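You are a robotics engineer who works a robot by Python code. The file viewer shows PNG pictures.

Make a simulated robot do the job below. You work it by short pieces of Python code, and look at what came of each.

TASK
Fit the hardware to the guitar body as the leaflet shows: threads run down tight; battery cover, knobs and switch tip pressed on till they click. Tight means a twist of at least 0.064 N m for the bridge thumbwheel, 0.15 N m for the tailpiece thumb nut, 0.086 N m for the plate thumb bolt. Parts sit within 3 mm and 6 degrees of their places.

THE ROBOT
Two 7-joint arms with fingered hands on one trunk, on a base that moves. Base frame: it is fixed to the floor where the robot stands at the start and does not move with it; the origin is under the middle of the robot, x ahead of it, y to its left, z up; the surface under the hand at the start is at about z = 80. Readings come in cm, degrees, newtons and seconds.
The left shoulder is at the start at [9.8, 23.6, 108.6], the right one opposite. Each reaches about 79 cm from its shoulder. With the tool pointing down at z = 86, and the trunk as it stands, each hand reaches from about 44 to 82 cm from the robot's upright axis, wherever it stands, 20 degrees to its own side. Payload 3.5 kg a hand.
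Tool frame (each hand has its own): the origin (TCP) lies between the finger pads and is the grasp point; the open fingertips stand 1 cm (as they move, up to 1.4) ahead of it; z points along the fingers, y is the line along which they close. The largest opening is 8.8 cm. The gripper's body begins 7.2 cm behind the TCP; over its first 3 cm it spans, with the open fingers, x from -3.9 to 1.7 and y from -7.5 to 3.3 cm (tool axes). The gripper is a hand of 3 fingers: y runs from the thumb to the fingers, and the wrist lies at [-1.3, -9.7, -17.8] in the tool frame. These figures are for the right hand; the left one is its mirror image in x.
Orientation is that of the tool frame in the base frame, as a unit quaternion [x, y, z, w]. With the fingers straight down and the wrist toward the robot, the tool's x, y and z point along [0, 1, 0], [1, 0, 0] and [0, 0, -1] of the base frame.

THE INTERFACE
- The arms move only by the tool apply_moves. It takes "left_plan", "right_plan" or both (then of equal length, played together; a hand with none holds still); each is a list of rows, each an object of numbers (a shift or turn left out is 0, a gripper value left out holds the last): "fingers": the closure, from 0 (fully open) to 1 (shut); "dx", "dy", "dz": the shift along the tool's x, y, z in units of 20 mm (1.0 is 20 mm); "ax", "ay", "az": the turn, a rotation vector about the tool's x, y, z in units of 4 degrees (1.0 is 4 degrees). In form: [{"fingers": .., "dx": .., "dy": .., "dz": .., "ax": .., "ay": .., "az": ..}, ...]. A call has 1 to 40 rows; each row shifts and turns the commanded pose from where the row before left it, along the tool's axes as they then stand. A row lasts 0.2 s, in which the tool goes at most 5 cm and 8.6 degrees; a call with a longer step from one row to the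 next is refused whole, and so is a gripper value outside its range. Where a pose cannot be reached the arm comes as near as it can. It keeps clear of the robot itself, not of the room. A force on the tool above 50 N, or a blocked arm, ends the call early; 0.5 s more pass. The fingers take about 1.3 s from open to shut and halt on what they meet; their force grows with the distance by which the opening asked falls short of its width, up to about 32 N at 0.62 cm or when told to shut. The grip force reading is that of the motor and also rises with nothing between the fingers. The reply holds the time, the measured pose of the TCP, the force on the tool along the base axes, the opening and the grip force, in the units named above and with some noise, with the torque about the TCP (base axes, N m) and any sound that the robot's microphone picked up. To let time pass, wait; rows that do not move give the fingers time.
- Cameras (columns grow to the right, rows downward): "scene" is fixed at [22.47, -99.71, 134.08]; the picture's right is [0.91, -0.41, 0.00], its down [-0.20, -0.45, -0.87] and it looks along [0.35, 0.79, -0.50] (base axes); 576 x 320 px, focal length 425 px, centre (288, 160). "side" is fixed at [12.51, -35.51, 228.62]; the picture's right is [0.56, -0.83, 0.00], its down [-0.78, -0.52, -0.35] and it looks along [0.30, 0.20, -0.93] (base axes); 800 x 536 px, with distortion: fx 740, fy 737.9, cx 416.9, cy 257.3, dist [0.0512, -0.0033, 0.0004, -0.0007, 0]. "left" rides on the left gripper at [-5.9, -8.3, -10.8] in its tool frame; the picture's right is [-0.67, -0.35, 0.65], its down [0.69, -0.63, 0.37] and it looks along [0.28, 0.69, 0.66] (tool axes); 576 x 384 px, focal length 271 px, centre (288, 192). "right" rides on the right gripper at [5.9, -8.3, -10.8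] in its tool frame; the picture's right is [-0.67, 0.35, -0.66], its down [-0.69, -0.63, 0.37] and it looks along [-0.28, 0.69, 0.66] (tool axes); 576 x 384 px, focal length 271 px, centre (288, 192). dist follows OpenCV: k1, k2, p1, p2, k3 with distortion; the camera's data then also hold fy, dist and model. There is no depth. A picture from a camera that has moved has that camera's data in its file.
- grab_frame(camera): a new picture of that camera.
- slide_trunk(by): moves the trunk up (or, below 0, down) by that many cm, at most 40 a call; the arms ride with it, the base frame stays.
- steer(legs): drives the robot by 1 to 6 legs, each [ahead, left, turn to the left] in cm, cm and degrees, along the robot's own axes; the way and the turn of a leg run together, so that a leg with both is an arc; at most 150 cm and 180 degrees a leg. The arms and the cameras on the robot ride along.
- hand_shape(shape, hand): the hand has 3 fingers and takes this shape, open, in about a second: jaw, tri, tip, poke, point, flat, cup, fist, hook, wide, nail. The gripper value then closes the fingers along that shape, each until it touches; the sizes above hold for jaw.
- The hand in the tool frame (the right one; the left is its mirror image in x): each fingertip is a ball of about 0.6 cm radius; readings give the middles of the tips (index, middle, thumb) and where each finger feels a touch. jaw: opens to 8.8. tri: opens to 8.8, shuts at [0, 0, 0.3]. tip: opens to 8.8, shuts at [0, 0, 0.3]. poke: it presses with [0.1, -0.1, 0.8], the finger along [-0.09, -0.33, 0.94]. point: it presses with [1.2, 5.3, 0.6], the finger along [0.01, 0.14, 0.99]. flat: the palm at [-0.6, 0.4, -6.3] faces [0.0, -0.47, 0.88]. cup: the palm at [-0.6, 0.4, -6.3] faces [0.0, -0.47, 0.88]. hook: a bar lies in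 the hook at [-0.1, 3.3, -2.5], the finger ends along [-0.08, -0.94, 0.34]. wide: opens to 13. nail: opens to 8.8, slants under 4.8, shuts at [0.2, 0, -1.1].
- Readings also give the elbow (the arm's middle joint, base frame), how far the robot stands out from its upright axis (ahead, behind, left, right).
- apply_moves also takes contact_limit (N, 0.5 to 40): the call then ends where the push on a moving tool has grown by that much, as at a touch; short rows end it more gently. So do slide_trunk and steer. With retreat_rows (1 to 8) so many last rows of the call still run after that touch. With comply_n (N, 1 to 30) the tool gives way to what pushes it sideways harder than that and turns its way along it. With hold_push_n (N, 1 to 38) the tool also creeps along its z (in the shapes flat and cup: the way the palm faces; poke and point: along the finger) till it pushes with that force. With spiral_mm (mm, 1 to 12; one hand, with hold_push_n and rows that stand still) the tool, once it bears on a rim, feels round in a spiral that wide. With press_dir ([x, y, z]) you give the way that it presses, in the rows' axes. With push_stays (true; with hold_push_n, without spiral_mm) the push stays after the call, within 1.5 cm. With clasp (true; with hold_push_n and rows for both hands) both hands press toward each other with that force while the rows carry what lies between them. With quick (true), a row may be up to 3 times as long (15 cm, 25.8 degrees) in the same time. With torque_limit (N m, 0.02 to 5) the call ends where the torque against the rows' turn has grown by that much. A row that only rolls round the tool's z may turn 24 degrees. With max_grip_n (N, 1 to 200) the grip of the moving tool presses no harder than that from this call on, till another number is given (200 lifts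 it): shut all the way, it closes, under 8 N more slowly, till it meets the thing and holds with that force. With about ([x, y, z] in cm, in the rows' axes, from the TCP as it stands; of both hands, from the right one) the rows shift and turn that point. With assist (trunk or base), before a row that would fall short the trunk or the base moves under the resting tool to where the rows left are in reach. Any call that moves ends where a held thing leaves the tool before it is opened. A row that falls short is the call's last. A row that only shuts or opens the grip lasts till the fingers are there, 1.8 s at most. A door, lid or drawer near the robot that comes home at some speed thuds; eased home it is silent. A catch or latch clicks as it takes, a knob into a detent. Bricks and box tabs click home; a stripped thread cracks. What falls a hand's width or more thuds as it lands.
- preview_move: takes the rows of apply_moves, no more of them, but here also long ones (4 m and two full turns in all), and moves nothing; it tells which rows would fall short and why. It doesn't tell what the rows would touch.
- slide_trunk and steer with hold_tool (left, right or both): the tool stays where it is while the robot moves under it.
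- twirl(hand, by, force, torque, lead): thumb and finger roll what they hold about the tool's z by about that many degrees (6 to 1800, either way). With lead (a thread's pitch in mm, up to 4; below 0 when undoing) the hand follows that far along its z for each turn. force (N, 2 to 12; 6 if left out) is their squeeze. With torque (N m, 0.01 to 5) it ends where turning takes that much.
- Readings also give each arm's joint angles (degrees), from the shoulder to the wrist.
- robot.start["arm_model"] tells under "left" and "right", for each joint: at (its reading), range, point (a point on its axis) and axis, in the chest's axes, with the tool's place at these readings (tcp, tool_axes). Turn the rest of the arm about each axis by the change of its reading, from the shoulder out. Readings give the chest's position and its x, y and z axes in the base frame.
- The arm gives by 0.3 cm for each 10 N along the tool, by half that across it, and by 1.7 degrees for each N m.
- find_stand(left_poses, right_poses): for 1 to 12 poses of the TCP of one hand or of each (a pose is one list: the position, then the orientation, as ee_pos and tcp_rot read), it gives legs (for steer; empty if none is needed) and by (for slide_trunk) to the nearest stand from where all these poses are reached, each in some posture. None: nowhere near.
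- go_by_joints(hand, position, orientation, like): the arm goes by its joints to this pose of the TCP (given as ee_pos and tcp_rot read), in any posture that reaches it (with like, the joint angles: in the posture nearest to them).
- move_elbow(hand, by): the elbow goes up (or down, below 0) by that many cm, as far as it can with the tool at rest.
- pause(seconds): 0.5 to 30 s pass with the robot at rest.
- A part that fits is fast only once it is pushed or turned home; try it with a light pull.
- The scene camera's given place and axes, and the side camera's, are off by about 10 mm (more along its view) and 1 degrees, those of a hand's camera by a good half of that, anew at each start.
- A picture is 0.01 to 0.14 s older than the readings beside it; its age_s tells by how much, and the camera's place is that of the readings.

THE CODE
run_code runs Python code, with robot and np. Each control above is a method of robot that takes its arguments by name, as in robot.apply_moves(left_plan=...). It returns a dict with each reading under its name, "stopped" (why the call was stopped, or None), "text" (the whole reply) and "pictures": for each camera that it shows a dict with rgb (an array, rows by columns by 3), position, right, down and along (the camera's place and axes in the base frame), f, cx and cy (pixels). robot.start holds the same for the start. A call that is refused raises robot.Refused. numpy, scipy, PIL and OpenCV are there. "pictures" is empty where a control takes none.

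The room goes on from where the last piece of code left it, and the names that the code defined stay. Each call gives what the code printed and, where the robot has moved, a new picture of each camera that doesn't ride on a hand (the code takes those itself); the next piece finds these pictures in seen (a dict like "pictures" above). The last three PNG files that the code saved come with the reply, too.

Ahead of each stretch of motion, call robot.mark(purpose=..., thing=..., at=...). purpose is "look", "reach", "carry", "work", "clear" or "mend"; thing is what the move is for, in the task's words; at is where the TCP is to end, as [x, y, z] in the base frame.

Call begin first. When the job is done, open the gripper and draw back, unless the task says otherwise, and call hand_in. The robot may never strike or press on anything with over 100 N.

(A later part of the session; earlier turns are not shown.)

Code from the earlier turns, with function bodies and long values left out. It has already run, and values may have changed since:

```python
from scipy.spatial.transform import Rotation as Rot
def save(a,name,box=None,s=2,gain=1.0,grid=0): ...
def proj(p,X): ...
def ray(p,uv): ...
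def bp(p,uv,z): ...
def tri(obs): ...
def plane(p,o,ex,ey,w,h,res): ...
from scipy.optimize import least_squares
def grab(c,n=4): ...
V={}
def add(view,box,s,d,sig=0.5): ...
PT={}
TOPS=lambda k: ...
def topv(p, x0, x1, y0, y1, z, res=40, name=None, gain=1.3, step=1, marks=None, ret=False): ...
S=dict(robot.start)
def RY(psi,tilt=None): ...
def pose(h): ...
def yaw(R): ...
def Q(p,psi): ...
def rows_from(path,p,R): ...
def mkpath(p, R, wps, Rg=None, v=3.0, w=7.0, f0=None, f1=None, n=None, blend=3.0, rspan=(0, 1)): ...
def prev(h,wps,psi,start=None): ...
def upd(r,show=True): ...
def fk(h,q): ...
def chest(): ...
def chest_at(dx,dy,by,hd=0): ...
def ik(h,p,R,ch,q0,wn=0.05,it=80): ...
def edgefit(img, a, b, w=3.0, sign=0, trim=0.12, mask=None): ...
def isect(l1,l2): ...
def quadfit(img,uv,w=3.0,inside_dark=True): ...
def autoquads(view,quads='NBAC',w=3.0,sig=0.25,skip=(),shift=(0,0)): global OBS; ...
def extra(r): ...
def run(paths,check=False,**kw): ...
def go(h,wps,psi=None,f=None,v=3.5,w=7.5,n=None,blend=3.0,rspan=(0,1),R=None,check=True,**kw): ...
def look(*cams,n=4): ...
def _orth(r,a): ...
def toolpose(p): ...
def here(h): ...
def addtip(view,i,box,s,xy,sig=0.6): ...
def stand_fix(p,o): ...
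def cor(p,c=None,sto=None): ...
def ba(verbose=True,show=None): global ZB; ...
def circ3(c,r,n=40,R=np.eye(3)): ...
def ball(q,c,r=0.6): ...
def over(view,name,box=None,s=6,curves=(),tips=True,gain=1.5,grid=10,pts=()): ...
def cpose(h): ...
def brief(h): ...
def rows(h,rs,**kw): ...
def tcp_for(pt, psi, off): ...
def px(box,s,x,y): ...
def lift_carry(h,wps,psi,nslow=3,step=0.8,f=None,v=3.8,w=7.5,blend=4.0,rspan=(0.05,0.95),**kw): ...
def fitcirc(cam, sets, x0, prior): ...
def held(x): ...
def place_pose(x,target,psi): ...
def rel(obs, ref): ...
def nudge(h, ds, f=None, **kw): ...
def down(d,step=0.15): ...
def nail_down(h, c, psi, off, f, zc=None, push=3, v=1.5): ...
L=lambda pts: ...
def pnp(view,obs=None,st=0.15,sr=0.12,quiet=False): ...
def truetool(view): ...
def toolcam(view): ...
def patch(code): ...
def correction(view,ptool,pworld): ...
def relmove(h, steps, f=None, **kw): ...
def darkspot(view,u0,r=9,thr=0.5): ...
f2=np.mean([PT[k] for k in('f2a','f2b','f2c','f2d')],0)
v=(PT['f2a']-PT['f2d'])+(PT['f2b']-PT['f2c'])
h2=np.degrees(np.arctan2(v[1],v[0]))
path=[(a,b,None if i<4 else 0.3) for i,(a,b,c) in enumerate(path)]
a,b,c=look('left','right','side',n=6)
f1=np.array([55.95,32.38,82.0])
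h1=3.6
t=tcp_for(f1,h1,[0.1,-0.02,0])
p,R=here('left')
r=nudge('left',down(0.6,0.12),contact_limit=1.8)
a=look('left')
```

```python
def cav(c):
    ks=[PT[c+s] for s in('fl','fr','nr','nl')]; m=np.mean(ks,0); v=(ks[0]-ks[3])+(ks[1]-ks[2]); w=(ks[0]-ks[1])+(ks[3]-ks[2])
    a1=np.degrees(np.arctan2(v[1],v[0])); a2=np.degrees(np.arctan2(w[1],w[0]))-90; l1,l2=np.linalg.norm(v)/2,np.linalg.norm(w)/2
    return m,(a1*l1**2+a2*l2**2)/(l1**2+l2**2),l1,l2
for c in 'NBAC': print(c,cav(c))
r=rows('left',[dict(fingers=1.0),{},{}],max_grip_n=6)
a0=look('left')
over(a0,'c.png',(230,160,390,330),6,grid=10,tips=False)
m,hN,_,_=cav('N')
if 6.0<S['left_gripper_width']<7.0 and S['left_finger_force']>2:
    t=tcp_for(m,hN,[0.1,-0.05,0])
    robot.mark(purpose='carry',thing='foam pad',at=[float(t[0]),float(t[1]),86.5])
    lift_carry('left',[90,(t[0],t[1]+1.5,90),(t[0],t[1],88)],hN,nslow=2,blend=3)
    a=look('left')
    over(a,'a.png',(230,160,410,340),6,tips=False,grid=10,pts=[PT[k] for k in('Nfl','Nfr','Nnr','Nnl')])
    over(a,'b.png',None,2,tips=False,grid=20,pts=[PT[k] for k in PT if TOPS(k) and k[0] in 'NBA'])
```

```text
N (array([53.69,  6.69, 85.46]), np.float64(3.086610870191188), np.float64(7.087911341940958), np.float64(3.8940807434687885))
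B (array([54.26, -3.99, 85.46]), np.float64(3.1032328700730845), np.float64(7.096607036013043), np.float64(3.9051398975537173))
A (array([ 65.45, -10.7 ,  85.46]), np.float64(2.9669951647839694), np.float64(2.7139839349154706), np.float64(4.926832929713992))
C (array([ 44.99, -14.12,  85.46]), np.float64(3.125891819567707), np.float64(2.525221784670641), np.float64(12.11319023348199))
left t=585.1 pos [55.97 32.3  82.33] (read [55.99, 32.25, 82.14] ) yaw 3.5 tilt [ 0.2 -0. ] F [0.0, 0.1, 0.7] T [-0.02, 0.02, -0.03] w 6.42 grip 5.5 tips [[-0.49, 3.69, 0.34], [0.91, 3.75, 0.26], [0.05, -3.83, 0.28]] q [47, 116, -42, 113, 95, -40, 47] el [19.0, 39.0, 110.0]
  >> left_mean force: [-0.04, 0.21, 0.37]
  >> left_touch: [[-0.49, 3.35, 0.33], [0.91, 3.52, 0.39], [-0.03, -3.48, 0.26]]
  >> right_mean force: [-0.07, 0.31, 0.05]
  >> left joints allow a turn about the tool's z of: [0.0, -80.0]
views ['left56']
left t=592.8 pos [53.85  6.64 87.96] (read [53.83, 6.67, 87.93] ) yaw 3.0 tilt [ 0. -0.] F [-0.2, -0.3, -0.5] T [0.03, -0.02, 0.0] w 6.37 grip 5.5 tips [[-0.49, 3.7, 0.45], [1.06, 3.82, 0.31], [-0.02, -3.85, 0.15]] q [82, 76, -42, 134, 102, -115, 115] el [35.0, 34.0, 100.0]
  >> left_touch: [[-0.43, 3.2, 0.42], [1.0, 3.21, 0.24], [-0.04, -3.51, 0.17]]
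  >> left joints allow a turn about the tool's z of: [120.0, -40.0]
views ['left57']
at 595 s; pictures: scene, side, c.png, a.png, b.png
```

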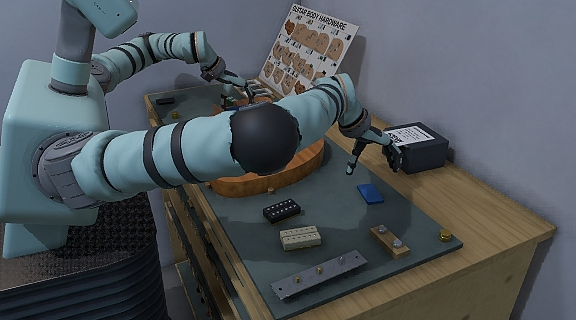

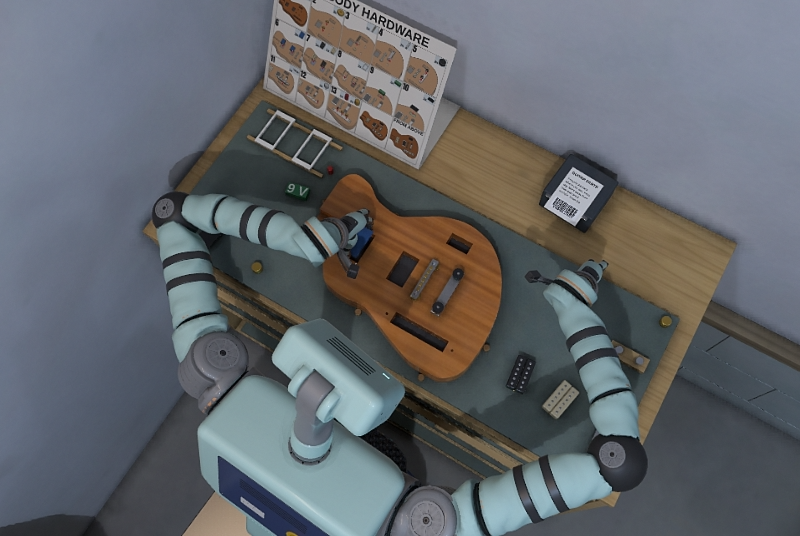

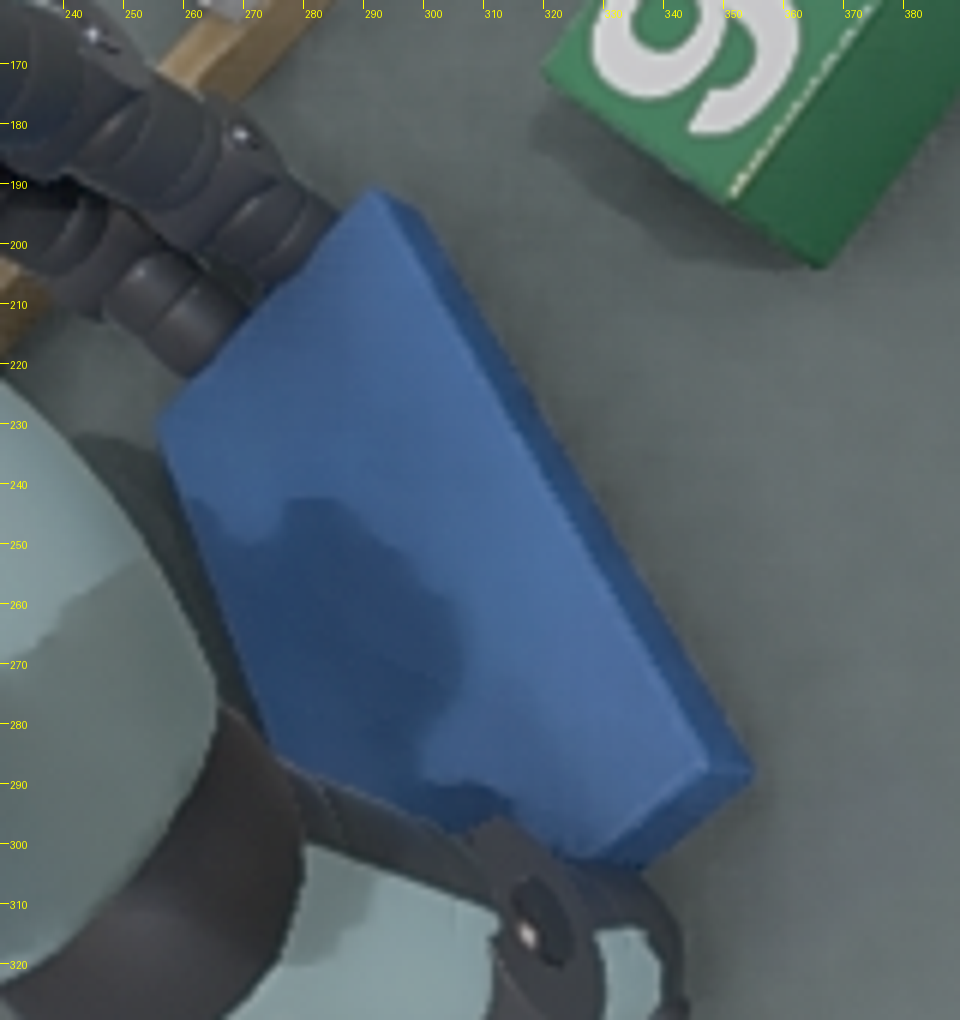

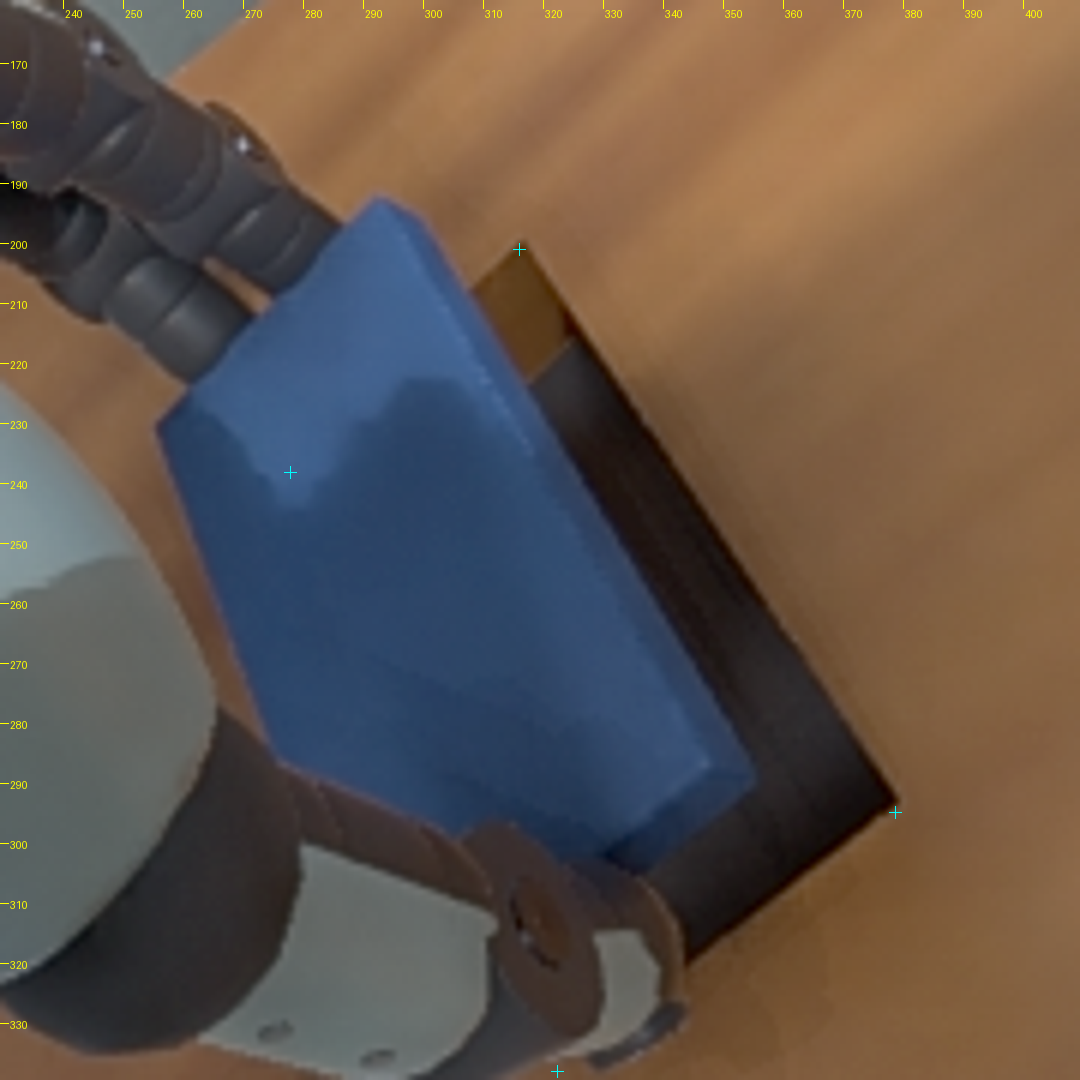

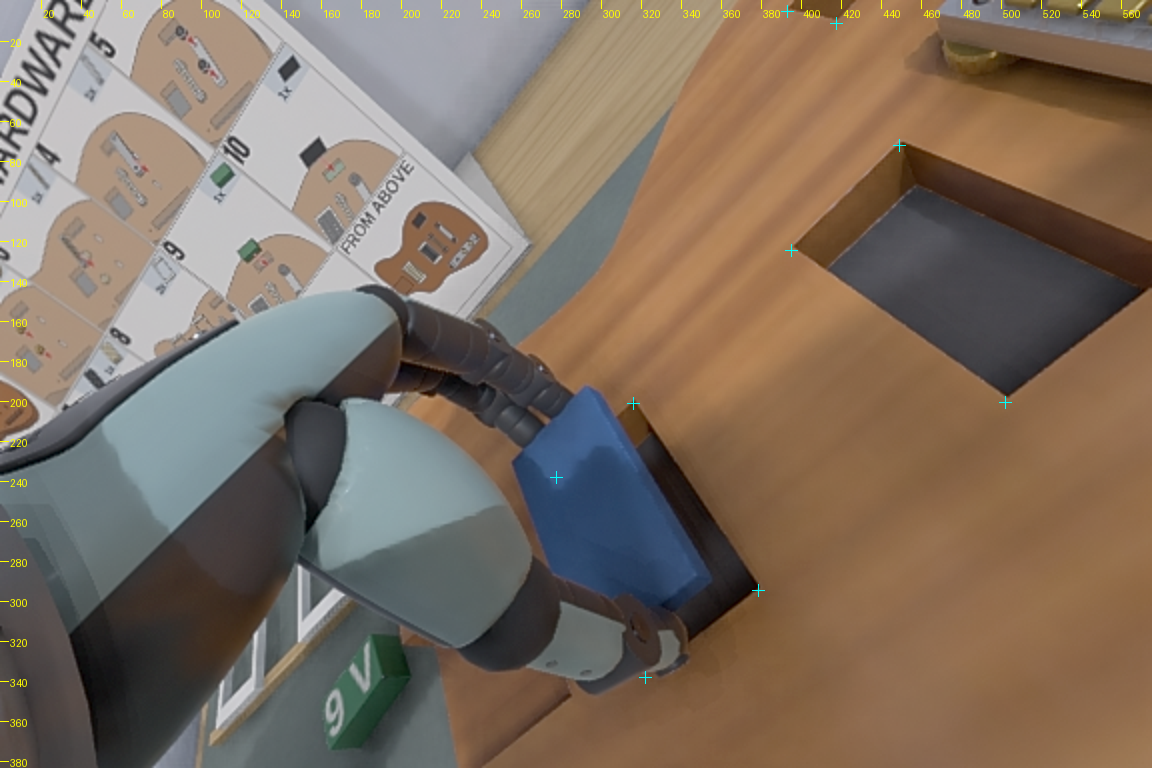

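```python
def fitbox(view,obs,x0,prior_sd=(0.3,0.3,0.06,2,2,5),cam=None):
    # obs: list of (point in the part's own axes, pixel); x: centre(3) and rotation vector (deg) in the tool frame
    cam=cam or toolcam(view); P=np.array([o[0] for o in obs],float); U=np.array([o[1] for o in obs]); x0=np.array(x0,float)
    def f(x):
        R=Rot.from_rotvec(np.radians(x[3:])).as_matrix()
        return np.r_[(proj(cam,x[:3]+P@R.T)-U).ravel()/0.5,(x-x0)/prior_sd]
    s=least_squares(f,x0); print('fit',s.x,'sd',np.sqrt(np.diag(np.linalg.inv(s.jac.T@s.jac))),'res',(s.fun[:-6]*0.5).round(1))
    return s.x
def boxpts(x,P): return [x[:3]+Rot.from_rotvec(np.radians(x[3:])).as_matrix()@np.array(p,float) for p in P]
B=(230,160); a_,b_,t_=1.82,3.36,0.75
xb=fitbox('left57',[((-a_,b_,0),px(B,6,379,195)),((a_,b_,0),px(B,6,154,428)),((-a_,-b_,0),px(B,6,708,762)),((-a_,-b_,t_),px(B,6,756,776)),((-a_,b_,t_),px(B,6,421,219))],[0.1,-0.05,0.25,0,0,0])
add('left57',B,6,dict(Nfr=(521,237),Nnr=(897,799)),0.4)
print(list(autoquads('left57','B',w=4))); pnp('left57')
def cavends(c,L,ax=0):
    m,h,_,_=cav(c); h=np.radians(h+90*ax); d=np.array([np.cos(h),np.sin(h),0]); return [m+d*L,m-d*L]
FT=boxpts(xb,[(0,3.3,t_),(0,-3.3,t_)])
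d,ang=correction('left57',FT,cavends('N',3.3))
r=relmove('left',[(d/2+[0,0,-0.55],ang/2)]*2)
a=look('left'); print(list(autoquads(a,'B',w=4))); pnp(a)
d,ang=correction(a,FT,cavends('N',3.3))
over(a,'a.png',(230,160,410,340),6,tips=False,grid=10,pts=[PT[k] for k in('Nfl','Nfr','Nnr','Nnl')])
```

```text
fit [ 0.22 -0.02  0.24  0.3  -0.79  0.1 ] sd [0.03 0.04 0.05 0.48 0.73 0.23] res [-0.4  0.1  0.  -0.4 -0.1  0.1  0.2 -0.1  0.3  0.3]
['Bfl', 'Bfr', 'Bnr', 'Bnl']
left57 pnp shift [-0.04  0.09 -0.06] rot [-0.05 -0.   -0.08] res {'Nfr': [0.1, 0.3], 'Nnr': [0.1, 0.1], 'Bfl': [0.0, -0.1], 'Bfr': [0.1, -0.1], 'Bnr': [-0.1, -0.1], 'Bnl': [-0.1, -0.0]}
now [[57.06, 7.12, 86.88], [50.46, 6.77, 86.92]] want [[56.98, 6.87, 85.46], [50.39, 6.51, 85.46]] shift [-0.07 -0.26  0.  ] turn 0.06
left t=598.7 pos [53.76  6.23 86.72] (read [53.84, 6.37, 86.68] ) yaw 3.2 tilt [ 0.1 -0.2] F [0.3, 0.8, -0.2] T [0.05, 0.02, -0.01] w 6.53 grip 5.7 tips [[-0.56, 3.71, 0.33], [0.88, 3.82, 0.34], [-0.15, -3.94, 0.25]] q [80, 75, -43, 135, 99, -114, 115] el [35.0, 34.0, 99.0]
  >> left_touch: [[-0.6, 3.27, 0.34], [0.96, 3.31, 0.31], [-0.09, -3.56, 0.36]]
  >> left joints allow a turn about the tool's z of: [130.0, -40.0]
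views ['left58']
['Bfl', 'Bnl']
left58 pnp shift [-0.01  0.19 -0.02] rot [-0.1  -0.04 -0.05] res {'Bfl': [-0.3, 0.4], 'Bnl': [0.2, -0.2]}
now [[57.0, 6.84, 85.71], [50.41, 6.47, 85.73]] want [[56.98, 6.87, 85.46], [50.39, 6.51, 85.46]] shift [-0.02  0.03  0.  ] turn -0.09
at 601 s; pictures: scene, side, a.png
```

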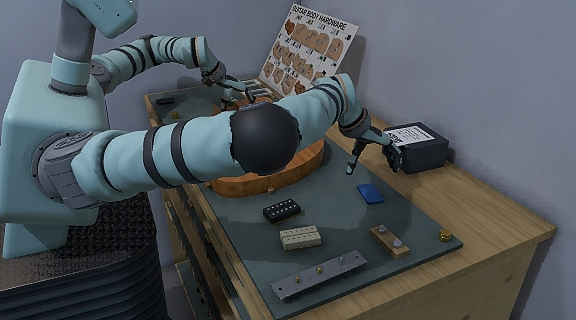

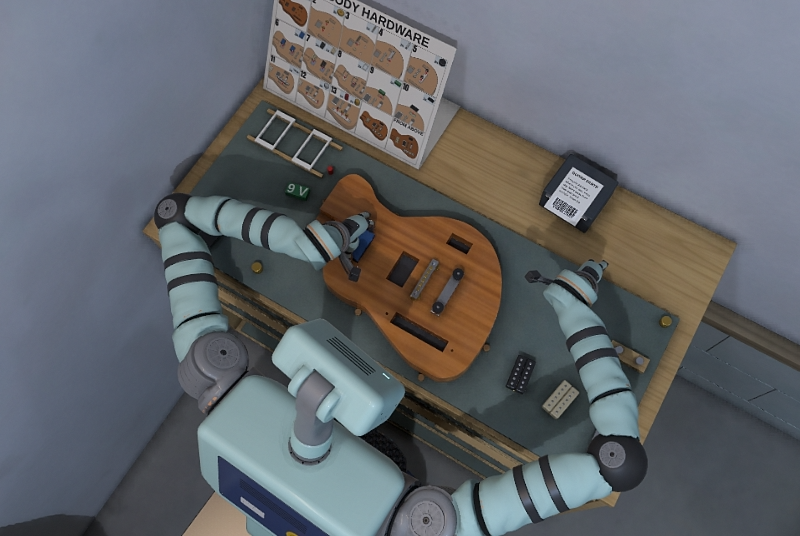

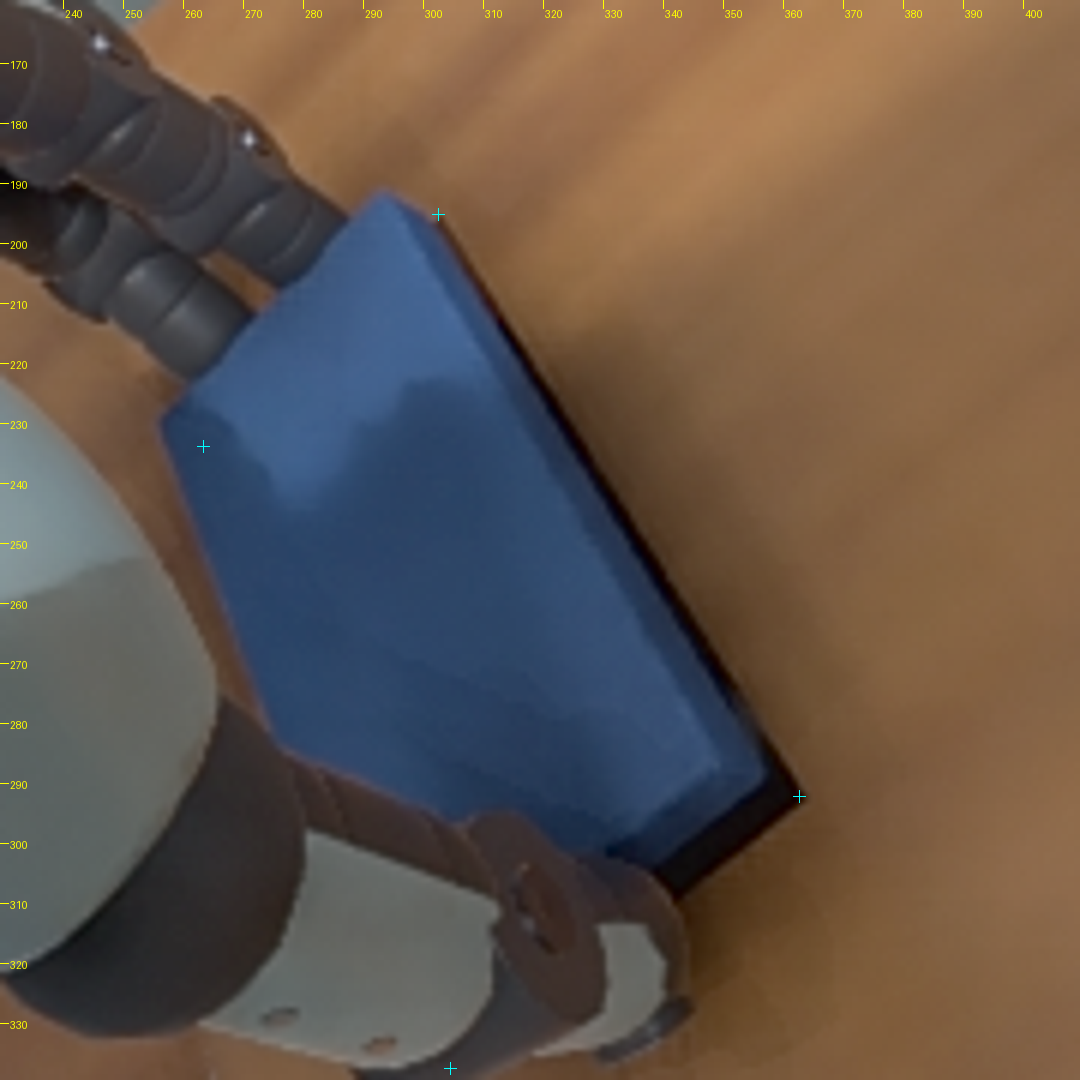

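```python
import inspect
vs=look('left','right','side',n=4); print(vs)
save(V[vs[0]],'a.png',None,2,1.4); save(V[vs[1]],'b.png',None,2,1.4); save(V[vs[2]],'c.png',None,1.6,1.2)
brief('left'); brief('right')
```

```text
views ['left59', 'right59', 'side59']
['left59', 'right59', 'side59']
left t=598.7 pos [53.77  6.24 86.73] (read [53.84, 6.37, 86.68] ) yaw 3.2 tilt [ 0.1 -0.2] F [0.3, 0.8, -0.2] T [0.05, 0.02, -0.01] w 6.53 grip 5.7 tips [[-0.56, 3.71, 0.33], [0.88, 3.82, 0.34], [-0.15, -3.94, 0.25]] q [80, 75, -43, 135, 99, -114, 115] el [35.0, 34.0, 99.0]
right t=598.7 pos [ 70.17 -36.01  87.96] (read [70.04, -35.97, 87.77] ) yaw -10.5 tilt [ 0. -0.] F [0.8, -0.8, 0.2] T [0.01, -0.04, 0.0] w 8.22 grip 0.0 tips [[0.57, 4.93, 0.18], [-0.94, 4.95, 0.38], [-0.03, -5.06, 0.11]] q [122, 70, -98, 96, 94, -73, 90] el [39.0, -55.0, 110.0]
at 611 s; pictures: a.png, b.png, c.png
```

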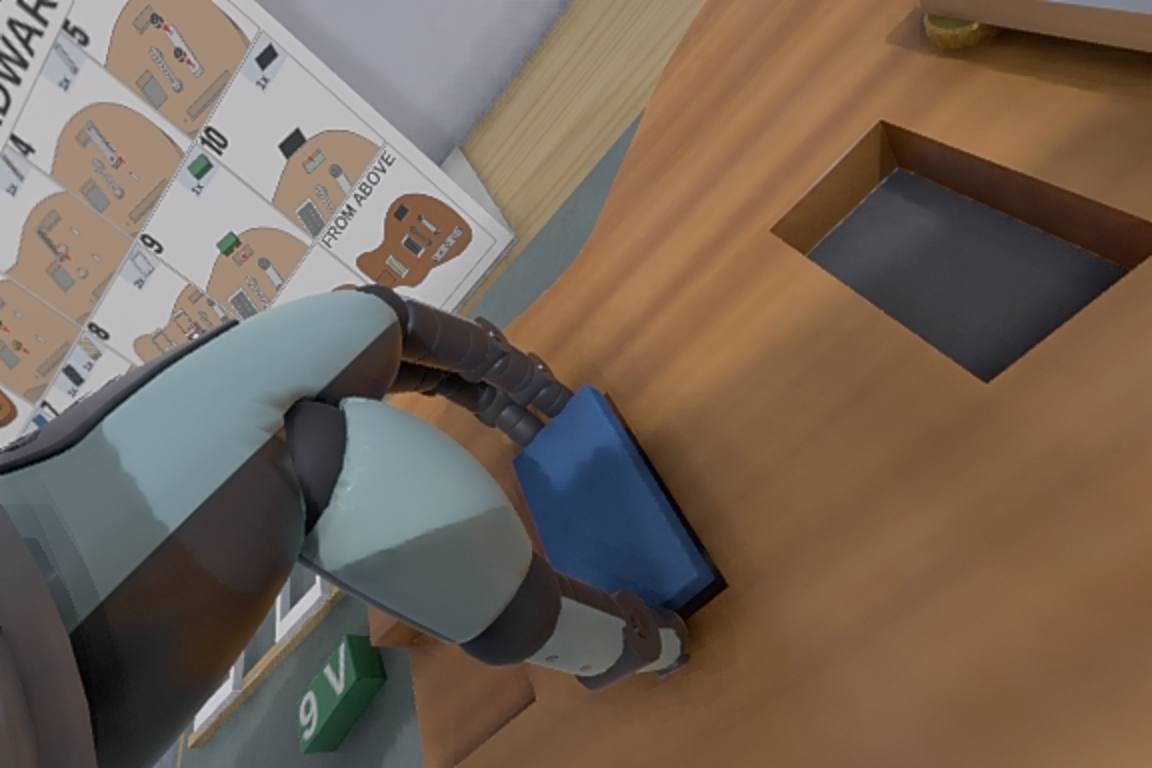

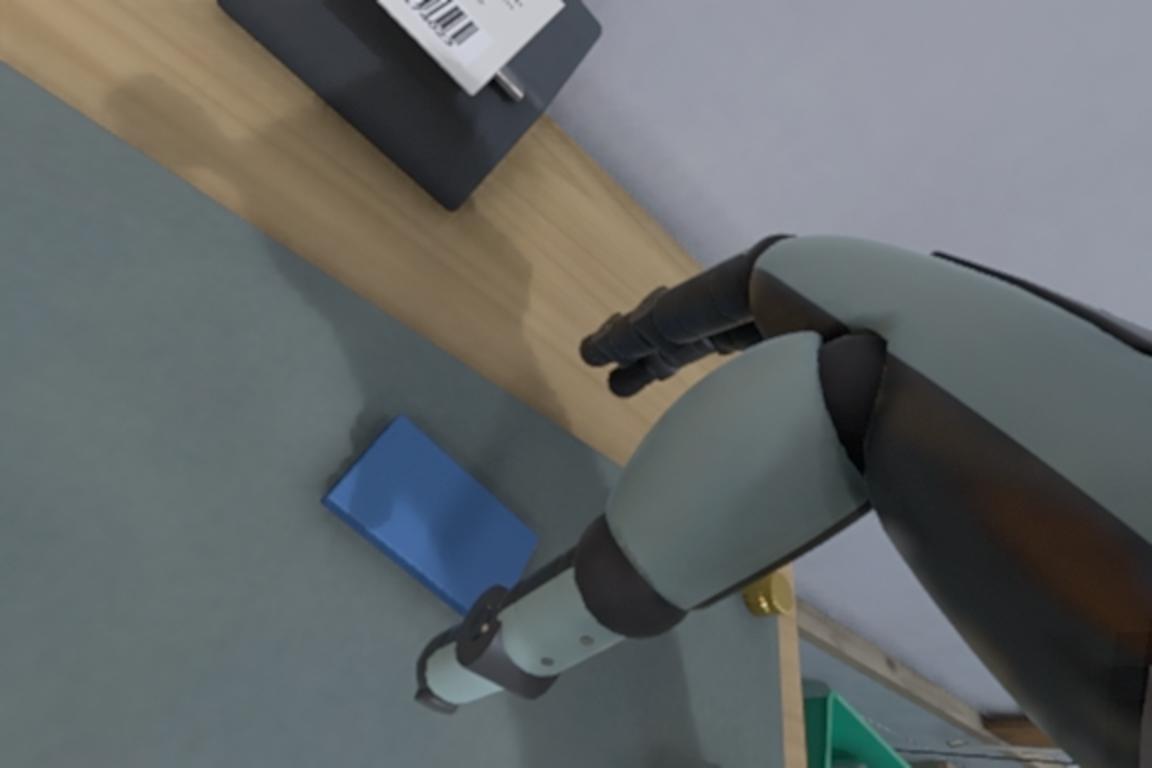

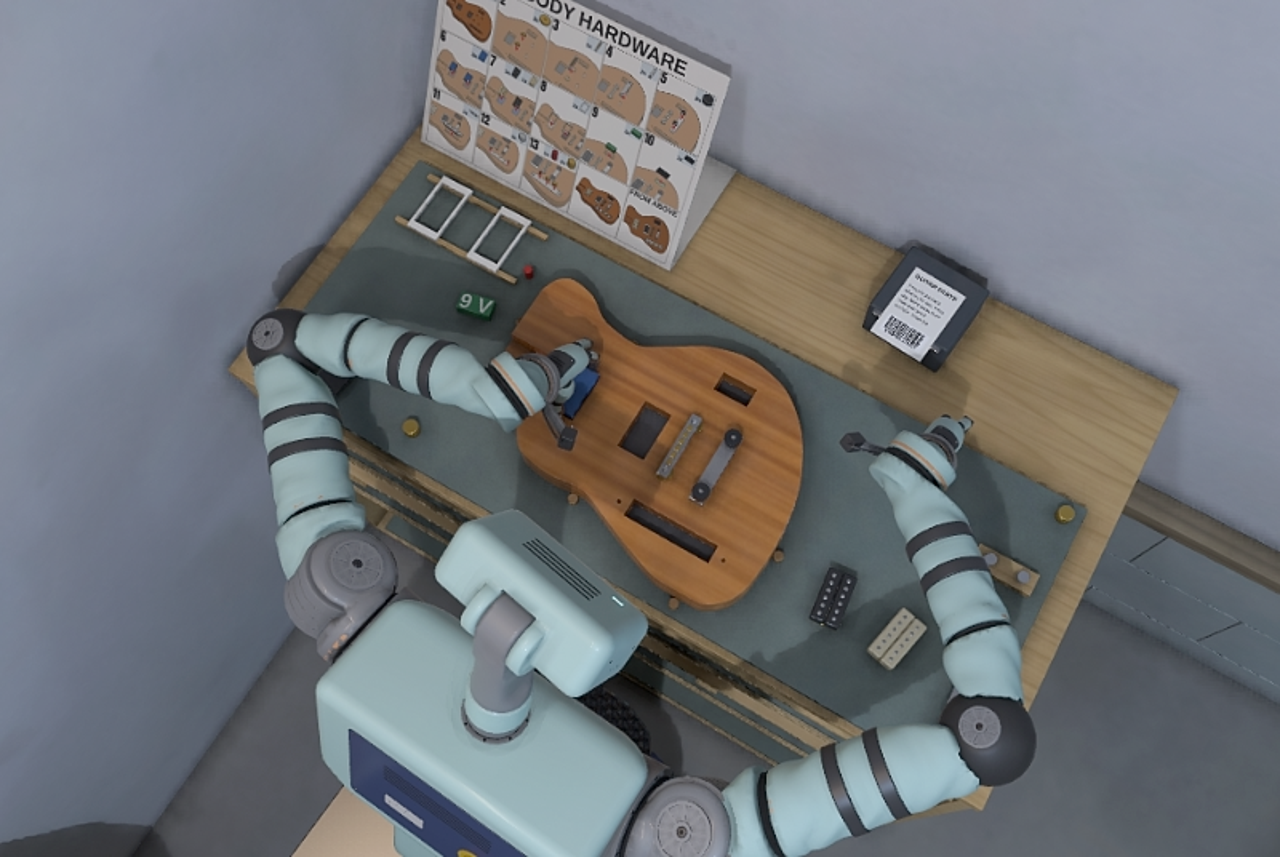

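```python
robot.mark(purpose='carry',thing='foam pad',at=[53.76,6.35,86.45])
r=nudge('left',down(0.3,0.1),contact_limit=1.8)
r=rows('left',[dict(fingers=0.12),{},{}])
v=look('left',n=4); save(V[v],'a.png',(180,130,460,360),4,1.5)
```

```text
left t=612.9 pos [53.81  6.46 86.57] (read [53.77, 6.47, 86.32] ) yaw 3.1 tilt [-0.  -0.1] F [-0.4, -0.9, 0.5] T [-0.04, 0.02, -0.01] w 6.52 grip 5.6 tips [[-0.52, 3.68, 0.34], [0.98, 3.86, 0.38], [0.0, -3.88, 0.27]] q [80, 75, -43, 135, 99, -114, 115] el [35.0, 34.0, 99.0]
  >> left_touch: [[-0.47, 3.38, 0.26], [1.03, 3.34, 0.22], [-0.06, -3.49, 0.3]]
  >> left joints allow a turn about the tool's z of: [130.0, -40.0]
left t=615.2 pos [53.81  6.46 86.57] (read [53.77, 6.47, 86.32] ) yaw 3.1 tilt [-0.  -0.1] F [0.4, 1.0, -0.5] T [0.01, 0.01, 0.03] w 7.73 grip 0.0 tips [[-0.56, 4.49, 0.27], [0.99, 4.5, 0.31], [0.02, -4.5, 0.27]] q [80, 75, -43, 135, 99, -114, 115] el [35.0, 34.0, 99.0]
  >> left_mean force: [-0.16, -0.16, 0.14]
  >> right_mean force: [-0.09, -0.18, -0.05]
  >> left joints allow a turn about the tool's z of: [130.0, -40.0]
views ['left60']
at 618 s; pictures: scene, side, a.png
```

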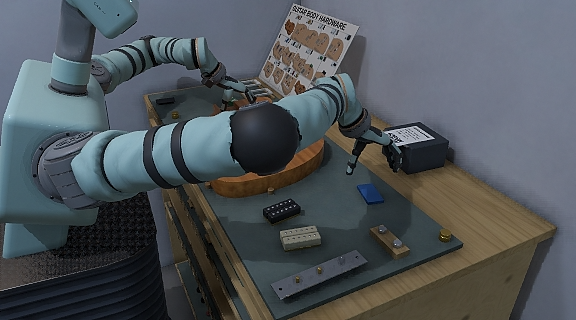

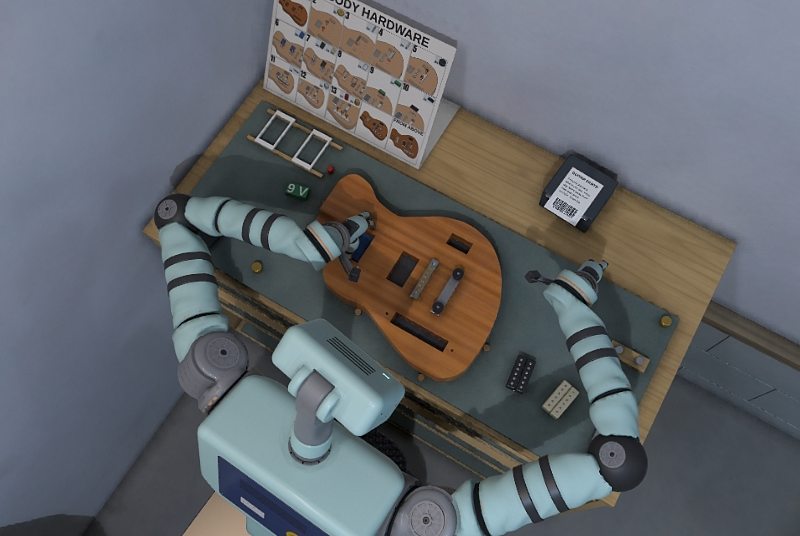

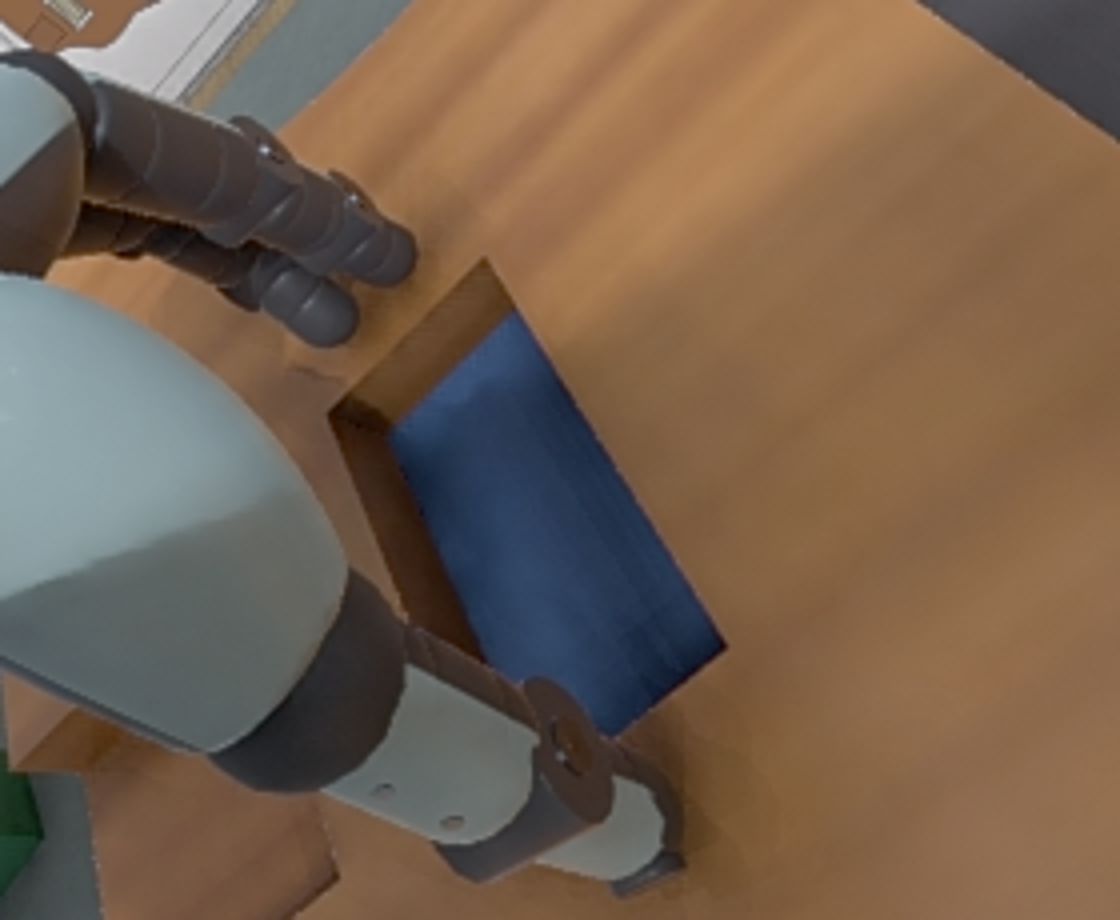

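```python
v='left60'
g=autoquads(v,'NB',3); print(g.keys()); pnp(v)
m,hd,l1,l2=cav('N'); print(m,hd,l1,l2)
ex=np.array([np.cos(np.radians(hd)),np.sin(np.radians(hd)),0]); ey=np.array([-ex[1],ex[0],0])
box=(180,130,460,360)
q=cor(V[v])
def onplane(q,uv,p0,n):
    d=ray(q,uv); return q['position']+d*((p0-q['position'])@n)/(d@n)
for uv in [(388,435),(440,555),(487,665)]:
    print(onplane(q,px(box,4,*uv),m+ey*3.64/2,ey))
for uv in [(388,435),(515,310)]:
    print(onplane(q,px(box,4,*uv),m+ex*6.72/2,ex))
# depth of cavity B
mB,hB,_,_=cav('B')
q=cor(V['left59']); 
print('B floor',onplane(q,np.array([897/2-0.5,168/2-0.5]),mB+ex*7.1/2,ex),onplane(q,np.array([808/2-0.5,256/2-0.5]),mB+ex*7.1/2,ex))
print({k:np.round(v,2).tolist() for k,v in PT.items()})
```

```text
dict_keys(['Nfl', 'Nfr', 'Nnr', 'Nnl', 'Bfl', 'Bfr', 'Bnr', 'Bnl'])
left60 pnp shift [-0.02  0.05 -0.14] rot [0.04 0.02 0.11] res {'Nfl': [-0.2, 0.0], 'Nfr': [-0.2, 0.3], 'Nnr': [-0.1, 0.2], 'Nnl': [0.1, -1.1], 'Bfl': [-0.1, 0.1], 'Bfr': [0.2, 0.2], 'Bnr': [0.0, -0.1], 'Bnl': [0.2, 0.1]}
[53.69  6.69 85.46] 3.086610870191188 7.087911341940958 3.8940807434687885
[57.03  8.69 84.09]
[54.45  8.55 84.12]
[52.47  8.44 84.17]
[56.95  8.63 84.19]
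[57.12  5.39 84.22]
B floor [57.92 -5.9  83.56] [57.74 -2.55 83.44]
{'Nfl': [57.13, 8.82, 85.46], 'Nfr': [57.33, 4.94, 85.48], 'Nnr': [50.26, 4.55, 85.46], 'Nnl': [50.04, 8.44, 85.45], 'Bfl': [57.71, -1.85, 85.45], 'Bfr': [57.9, -5.75, 85.47], 'Afl': [66.68, -8.17, 85.46], 'Afr': [66.93, -13.09, 85.46], 'Anr': [64.22, -13.24, 85.48], 'Anl': [63.96, -8.31, 85.46], 'Pfr': [56.23, 11.34, 85.46], 'Pnr': [50.68, 11.01, 85.47], 'Pfl': [55.85, 18.27, 85.45], 'Pnl': [50.23, 17.99, 85.46], 'HL': [44.58, -6.63, 85.46], 'Cnl': [43.4, -8.14, 85.46], 'nut1': [57.71, -27.94, 82.53], 'bft': [58.23, -9.0, 87.45], 'bfb': [58.23, -9.0, 85.46], 'Bnl': [50.61, -2.24, 85.44], 'Bnr': [50.82, -6.13, 85.47], 'Cfl': [45.93, -8.0, 85.45], 'Cfr': [46.58, -20.09, 85.47], 'Cnr': [44.07, -20.24, 85.47], 'HR': [45.4, -21.6, 85.47], 'bnt': [50.84, -9.4, 87.48], 'bnb': [50.85, -9.41, 85.46], 'tnt': [50.74, -14.8, 87.84], 'tnb': [50.74, -14.81, 85.47], 'tft': [58.9, -14.38, 87.83], 'tfb': [58.9, -14.4, 85.46], 'wh1': [49.45, 22.61, 81.85], 'tip': [65.64, 22.91, 83.24], 'r2fr': [72.22, 27.13, 82.7], 'r2fl': [71.95, 31.97, 82.73], 'r2nr': [63.29, 26.68, 82.34], 'wh2': [47.91, 39.25, 81.75], 'knob1': [38.65, 22.35, 82.63], 'nut2': [60.02, -44.74, 82.49], 'plf': [56.01, -53.81, 83.36], 'pln': [41.1, -55.18, 83.33], 'tl': [70.39, -45.75, 82.5], 'tr': [71.49, -53.84, 82.5], 'bolt1': [64.42, -49.07, 83.49], 'bolt2': [64.65, -53.49, 83.43], 'f2a': [72.69, -33.25, 82.09], 'f2b': [69.07, -32.52, 82.04], 'f2c': [67.83, -39.12, 81.95], 'f2d': [71.46, -39.8, 81.88], 'knob2': [75.2, -54.21, 82.96], 'lTR': [92.28, 8.18, 106.61], 'lBR': [77.4, 7.37, 80.58], 'brn': [45.88, 26.83, 82.14], 'r2nl': [62.99, 31.54, 82.5], 'r1fr': [71.67, 36.96, 82.52], 'r1nr': [62.71, 36.57, 82.18], 'r1fl': [71.28, 41.84, 82.72], 'r1nl': [62.75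, 41.56, 82.31], 'brf': [53.13, 27.97, 82.19], 'f1fr': [59.42, 30.8, 81.99], 'f1fl': [59.21, 34.43, 82.02], 'f1nr': [52.7, 30.34, 81.81], 'f1nl': [52.45, 33.84, 82.09], 'b9fr': [59.42, 23.88, 82.88], 'b9fl': [58.19, 28.46, 82.84], 'b9nr': [57.1, 23.21, 82.76], 'b9nl': [55.79, 27.81, 82.79]}
at 618 s; pictures: none, as the robot has not moved
```

```python
c2=np.array([70.26,-36.17,82.0])
t=tcp_for([c2[0],c2[1],0],-10.6,[-0.1,0,0]); print(t)
pl,Rl=here('left'); pr,Rr=here('right')
pathL=mkpath(pl,Rl,[(pl[0],pl[1],92.5),(66.5,28.5,91.5)],RY(3.0),v=3.2,f1=0.0,blend=4)
n=len(pathL); print(n)
pathR=mkpath(pr,Rr,[(t[0],t[1],85.5),(t[0],t[1],83.0)],RY(-10.6),n=n,f1=0.42,blend=1.0)
robot.mark(purpose='reach',thing='second foam pad',at=[t[0],t[1],82.3])
r=run({'left':pathL,'right':pathR},True)
vl,vr,vs=look('left','right','side',n=4)
save(V[vl],'a.png',None,2,1.4); over(vr,'b.png',(130,130,400,350),4,gain=1.5)
```

```text
[ 70.28 -36.07   0.  ]
12
left t=625.6 pos [66.32 28.57 91.32] (read [66.41, 28.46, 91.37] ) yaw 3.5 tilt [-0.2  0.1] F [-0.1, -0.1, -0.3] T [-0.01, 0.02, -0.01] w 8.35 grip 0.0 tips [[-0.49, 5.03, 0.25], [1.03, 5.03, 0.24], [-0.03, -5.11, 0.14]] q [68, 84, -24, 91, 101, -92, 54] el [30.0, 38.0, 100.0]
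right t=625.6 pos [ 70.3  -36.05  82.98] (read [70.32, -36.01, 82.86] ) yaw -10.6 tilt [0.1 0. ] F [-0.8, -0.5, -0.4] T [-0.01, 0.04, 0.02] w 5.16 grip 0.1 tips [[0.52, 3.11, 0.44], [-0.89, 3.23, 0.3], [0.0, -3.18, 0.12]] q [117, 69, -99, 97, 87, -69, 94] el [40.0, -55.0, 108.0]
  >> left joints allow a turn about the tool's z of: [90.0, -90.0]
  >> right joints allow a turn about the tool's z of: [90.0, -120.0]
views ['left61', 'right61', 'side61']
at 626 s; pictures: scene, side, a.png, b.png
```

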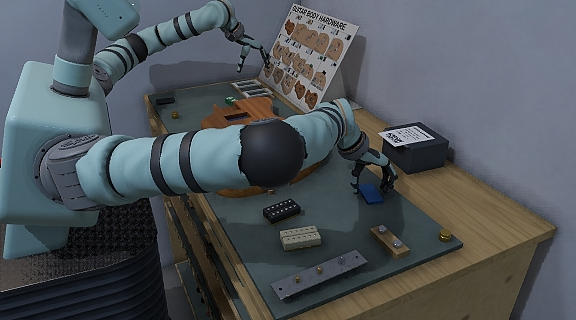

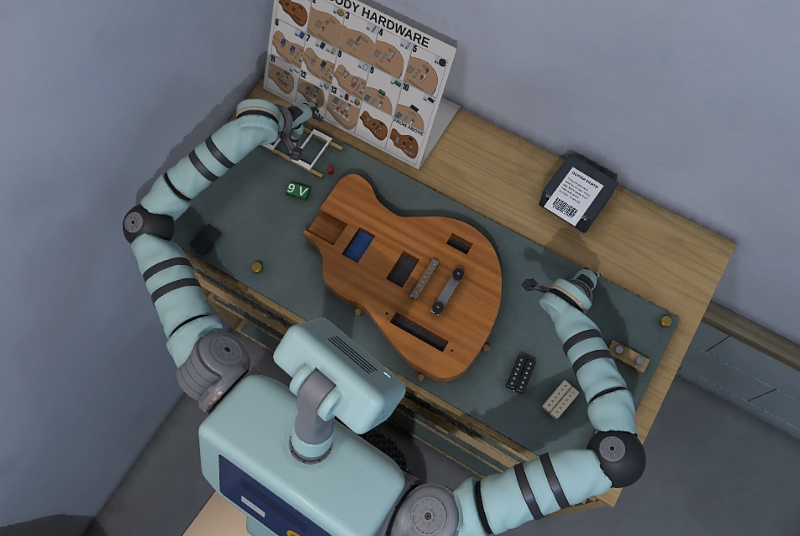

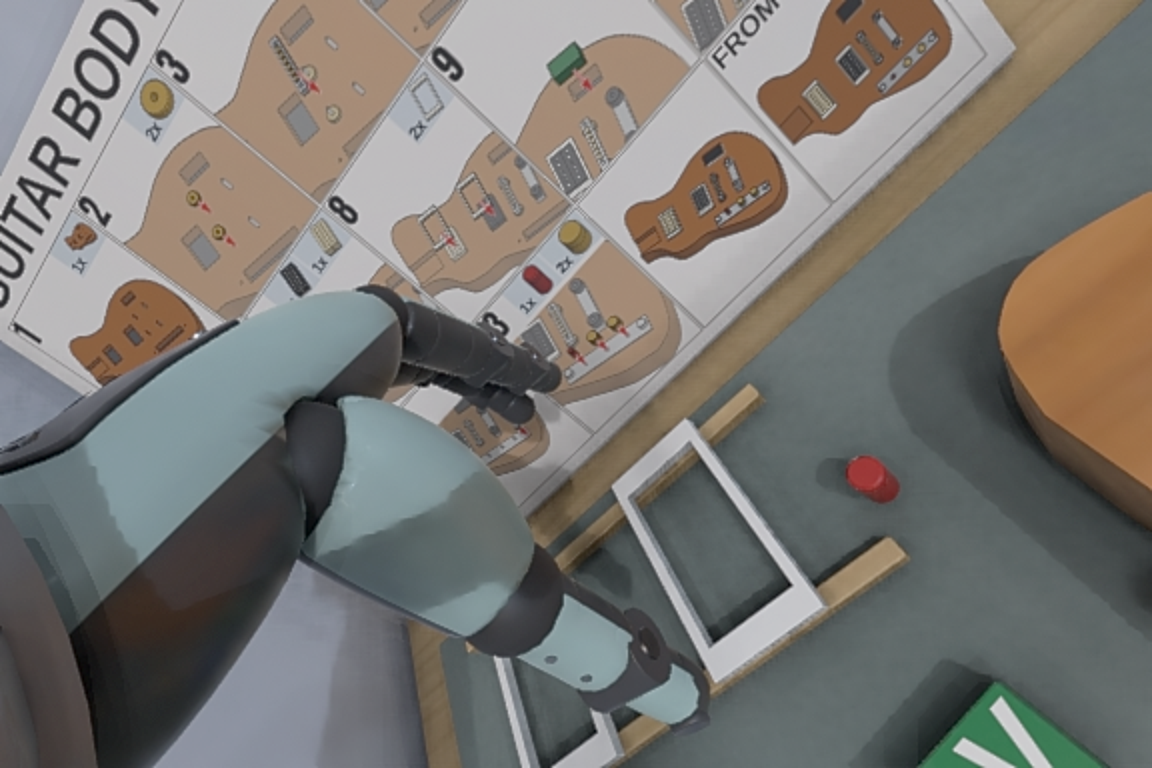

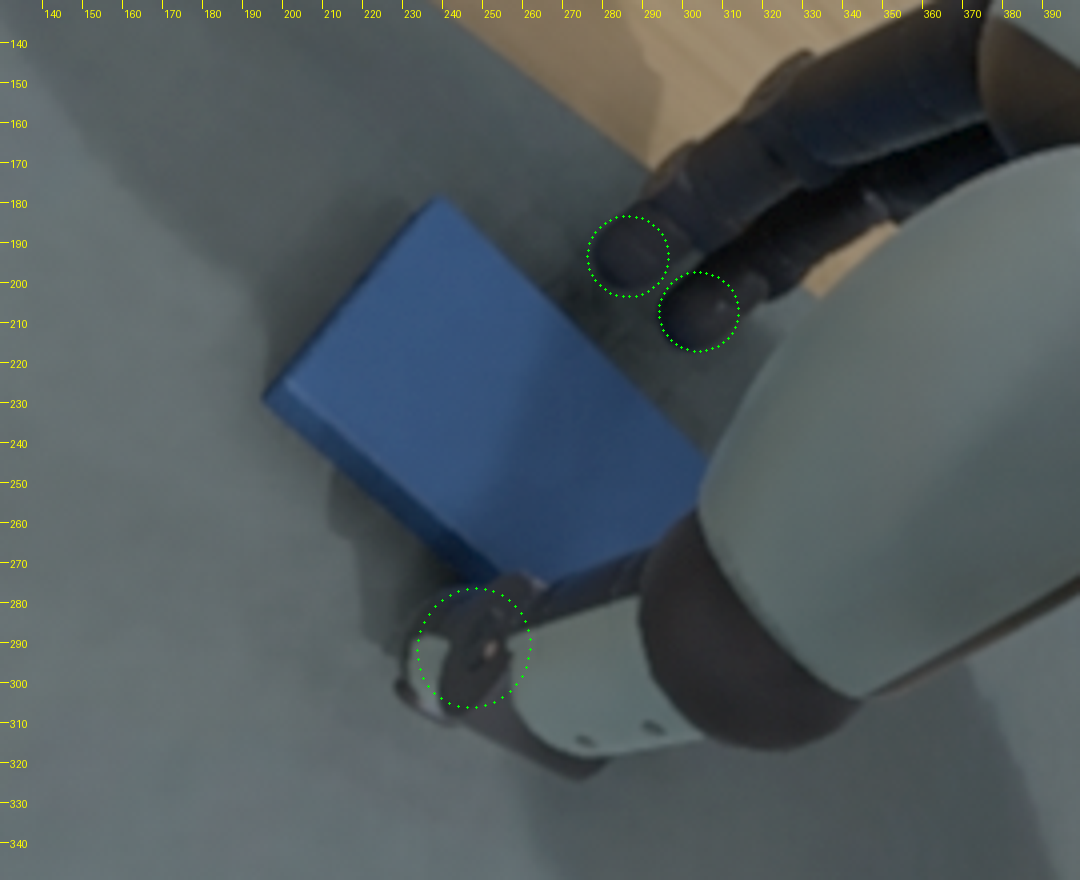

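```python
box=(130,130,400,350)
tc=toolcam('right61')
for uv,z in [((441,196),0.95),((288,381),0.95),((264,398),1.7),((705,462),0.95)]:
    print(bp(tc,px(box,4,*uv),z))
```

```text
[3.17 1.83 0.95]
[ 3.21 -1.77  0.95]
[ 3.18 -1.72  1.7 ]
[-2.44  1.72  0.95]
at 626 s; pictures: none, as the robot has not moved
```

```python
r=relmove('right',[((0,0,-0.18),0)]*2+[((0,0,-0.12),0)]*3,contact_limit=1.8)
r=rows('right',[dict(fingers=1.0),{},{}],max_grip_n=6)
vr=look('right',n=4); over(vr,'b.png',(130,130,400,350),4,gain=1.5)
```

```text
right t=626.9 pos [ 70.25 -36.09  82.27] (read [70.29, -35.98, 82.22] ) yaw -10.6 tilt [-0. -0.] F [-0.1, -0.4, 0.2] T [0.0, -0.02, -0.01] w 5.13 grip 0.1 tips [[0.52, 3.11, 0.44], [-0.89, 3.23, 0.3], [0.0, -3.18, 0.12]] q [116, 69, -99, 97, 85, -68, 94] el [40.0, -54.0, 108.0]
  >> right_touch: [[0.82, 3.4, 0.96], [-0.83, 3.11, 0.98], -]
  >> right joints allow a turn about the tool's z of: [100.0, -120.0]
right t=628.3 pos [ 70.25 -36.1   82.3 ] (read [70.29, -35.98, 82.24] ) yaw -10.6 tilt [ 0. -0.] F [0.0, -0.4, 1.4] T [0.0, -0.01, 0.0] w 3.27 grip 6.2 tips [[0.47, 2.2, 0.45], [-1.05, 2.24, 0.28], [-0.07, -2.45, 0.28]] q [116, 69, -99, 97, 85, -68, 94] el [40.0, -54.0, 108.0]
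  >> left_mean force: [0.0, -0.11, 0.01]
  >> right_mean force: [1.04, -0.08, 1.45]
  >> right_touch: [[0.66, 1.92, 0.48], [-0.88, 1.8, 0.27], [0.04, -1.83, 0.23]]
  >> right joints allow a turn about the tool's z of: [100.0, -120.0]
views ['right62']
at 628 s; pictures: scene, side, b.png
```

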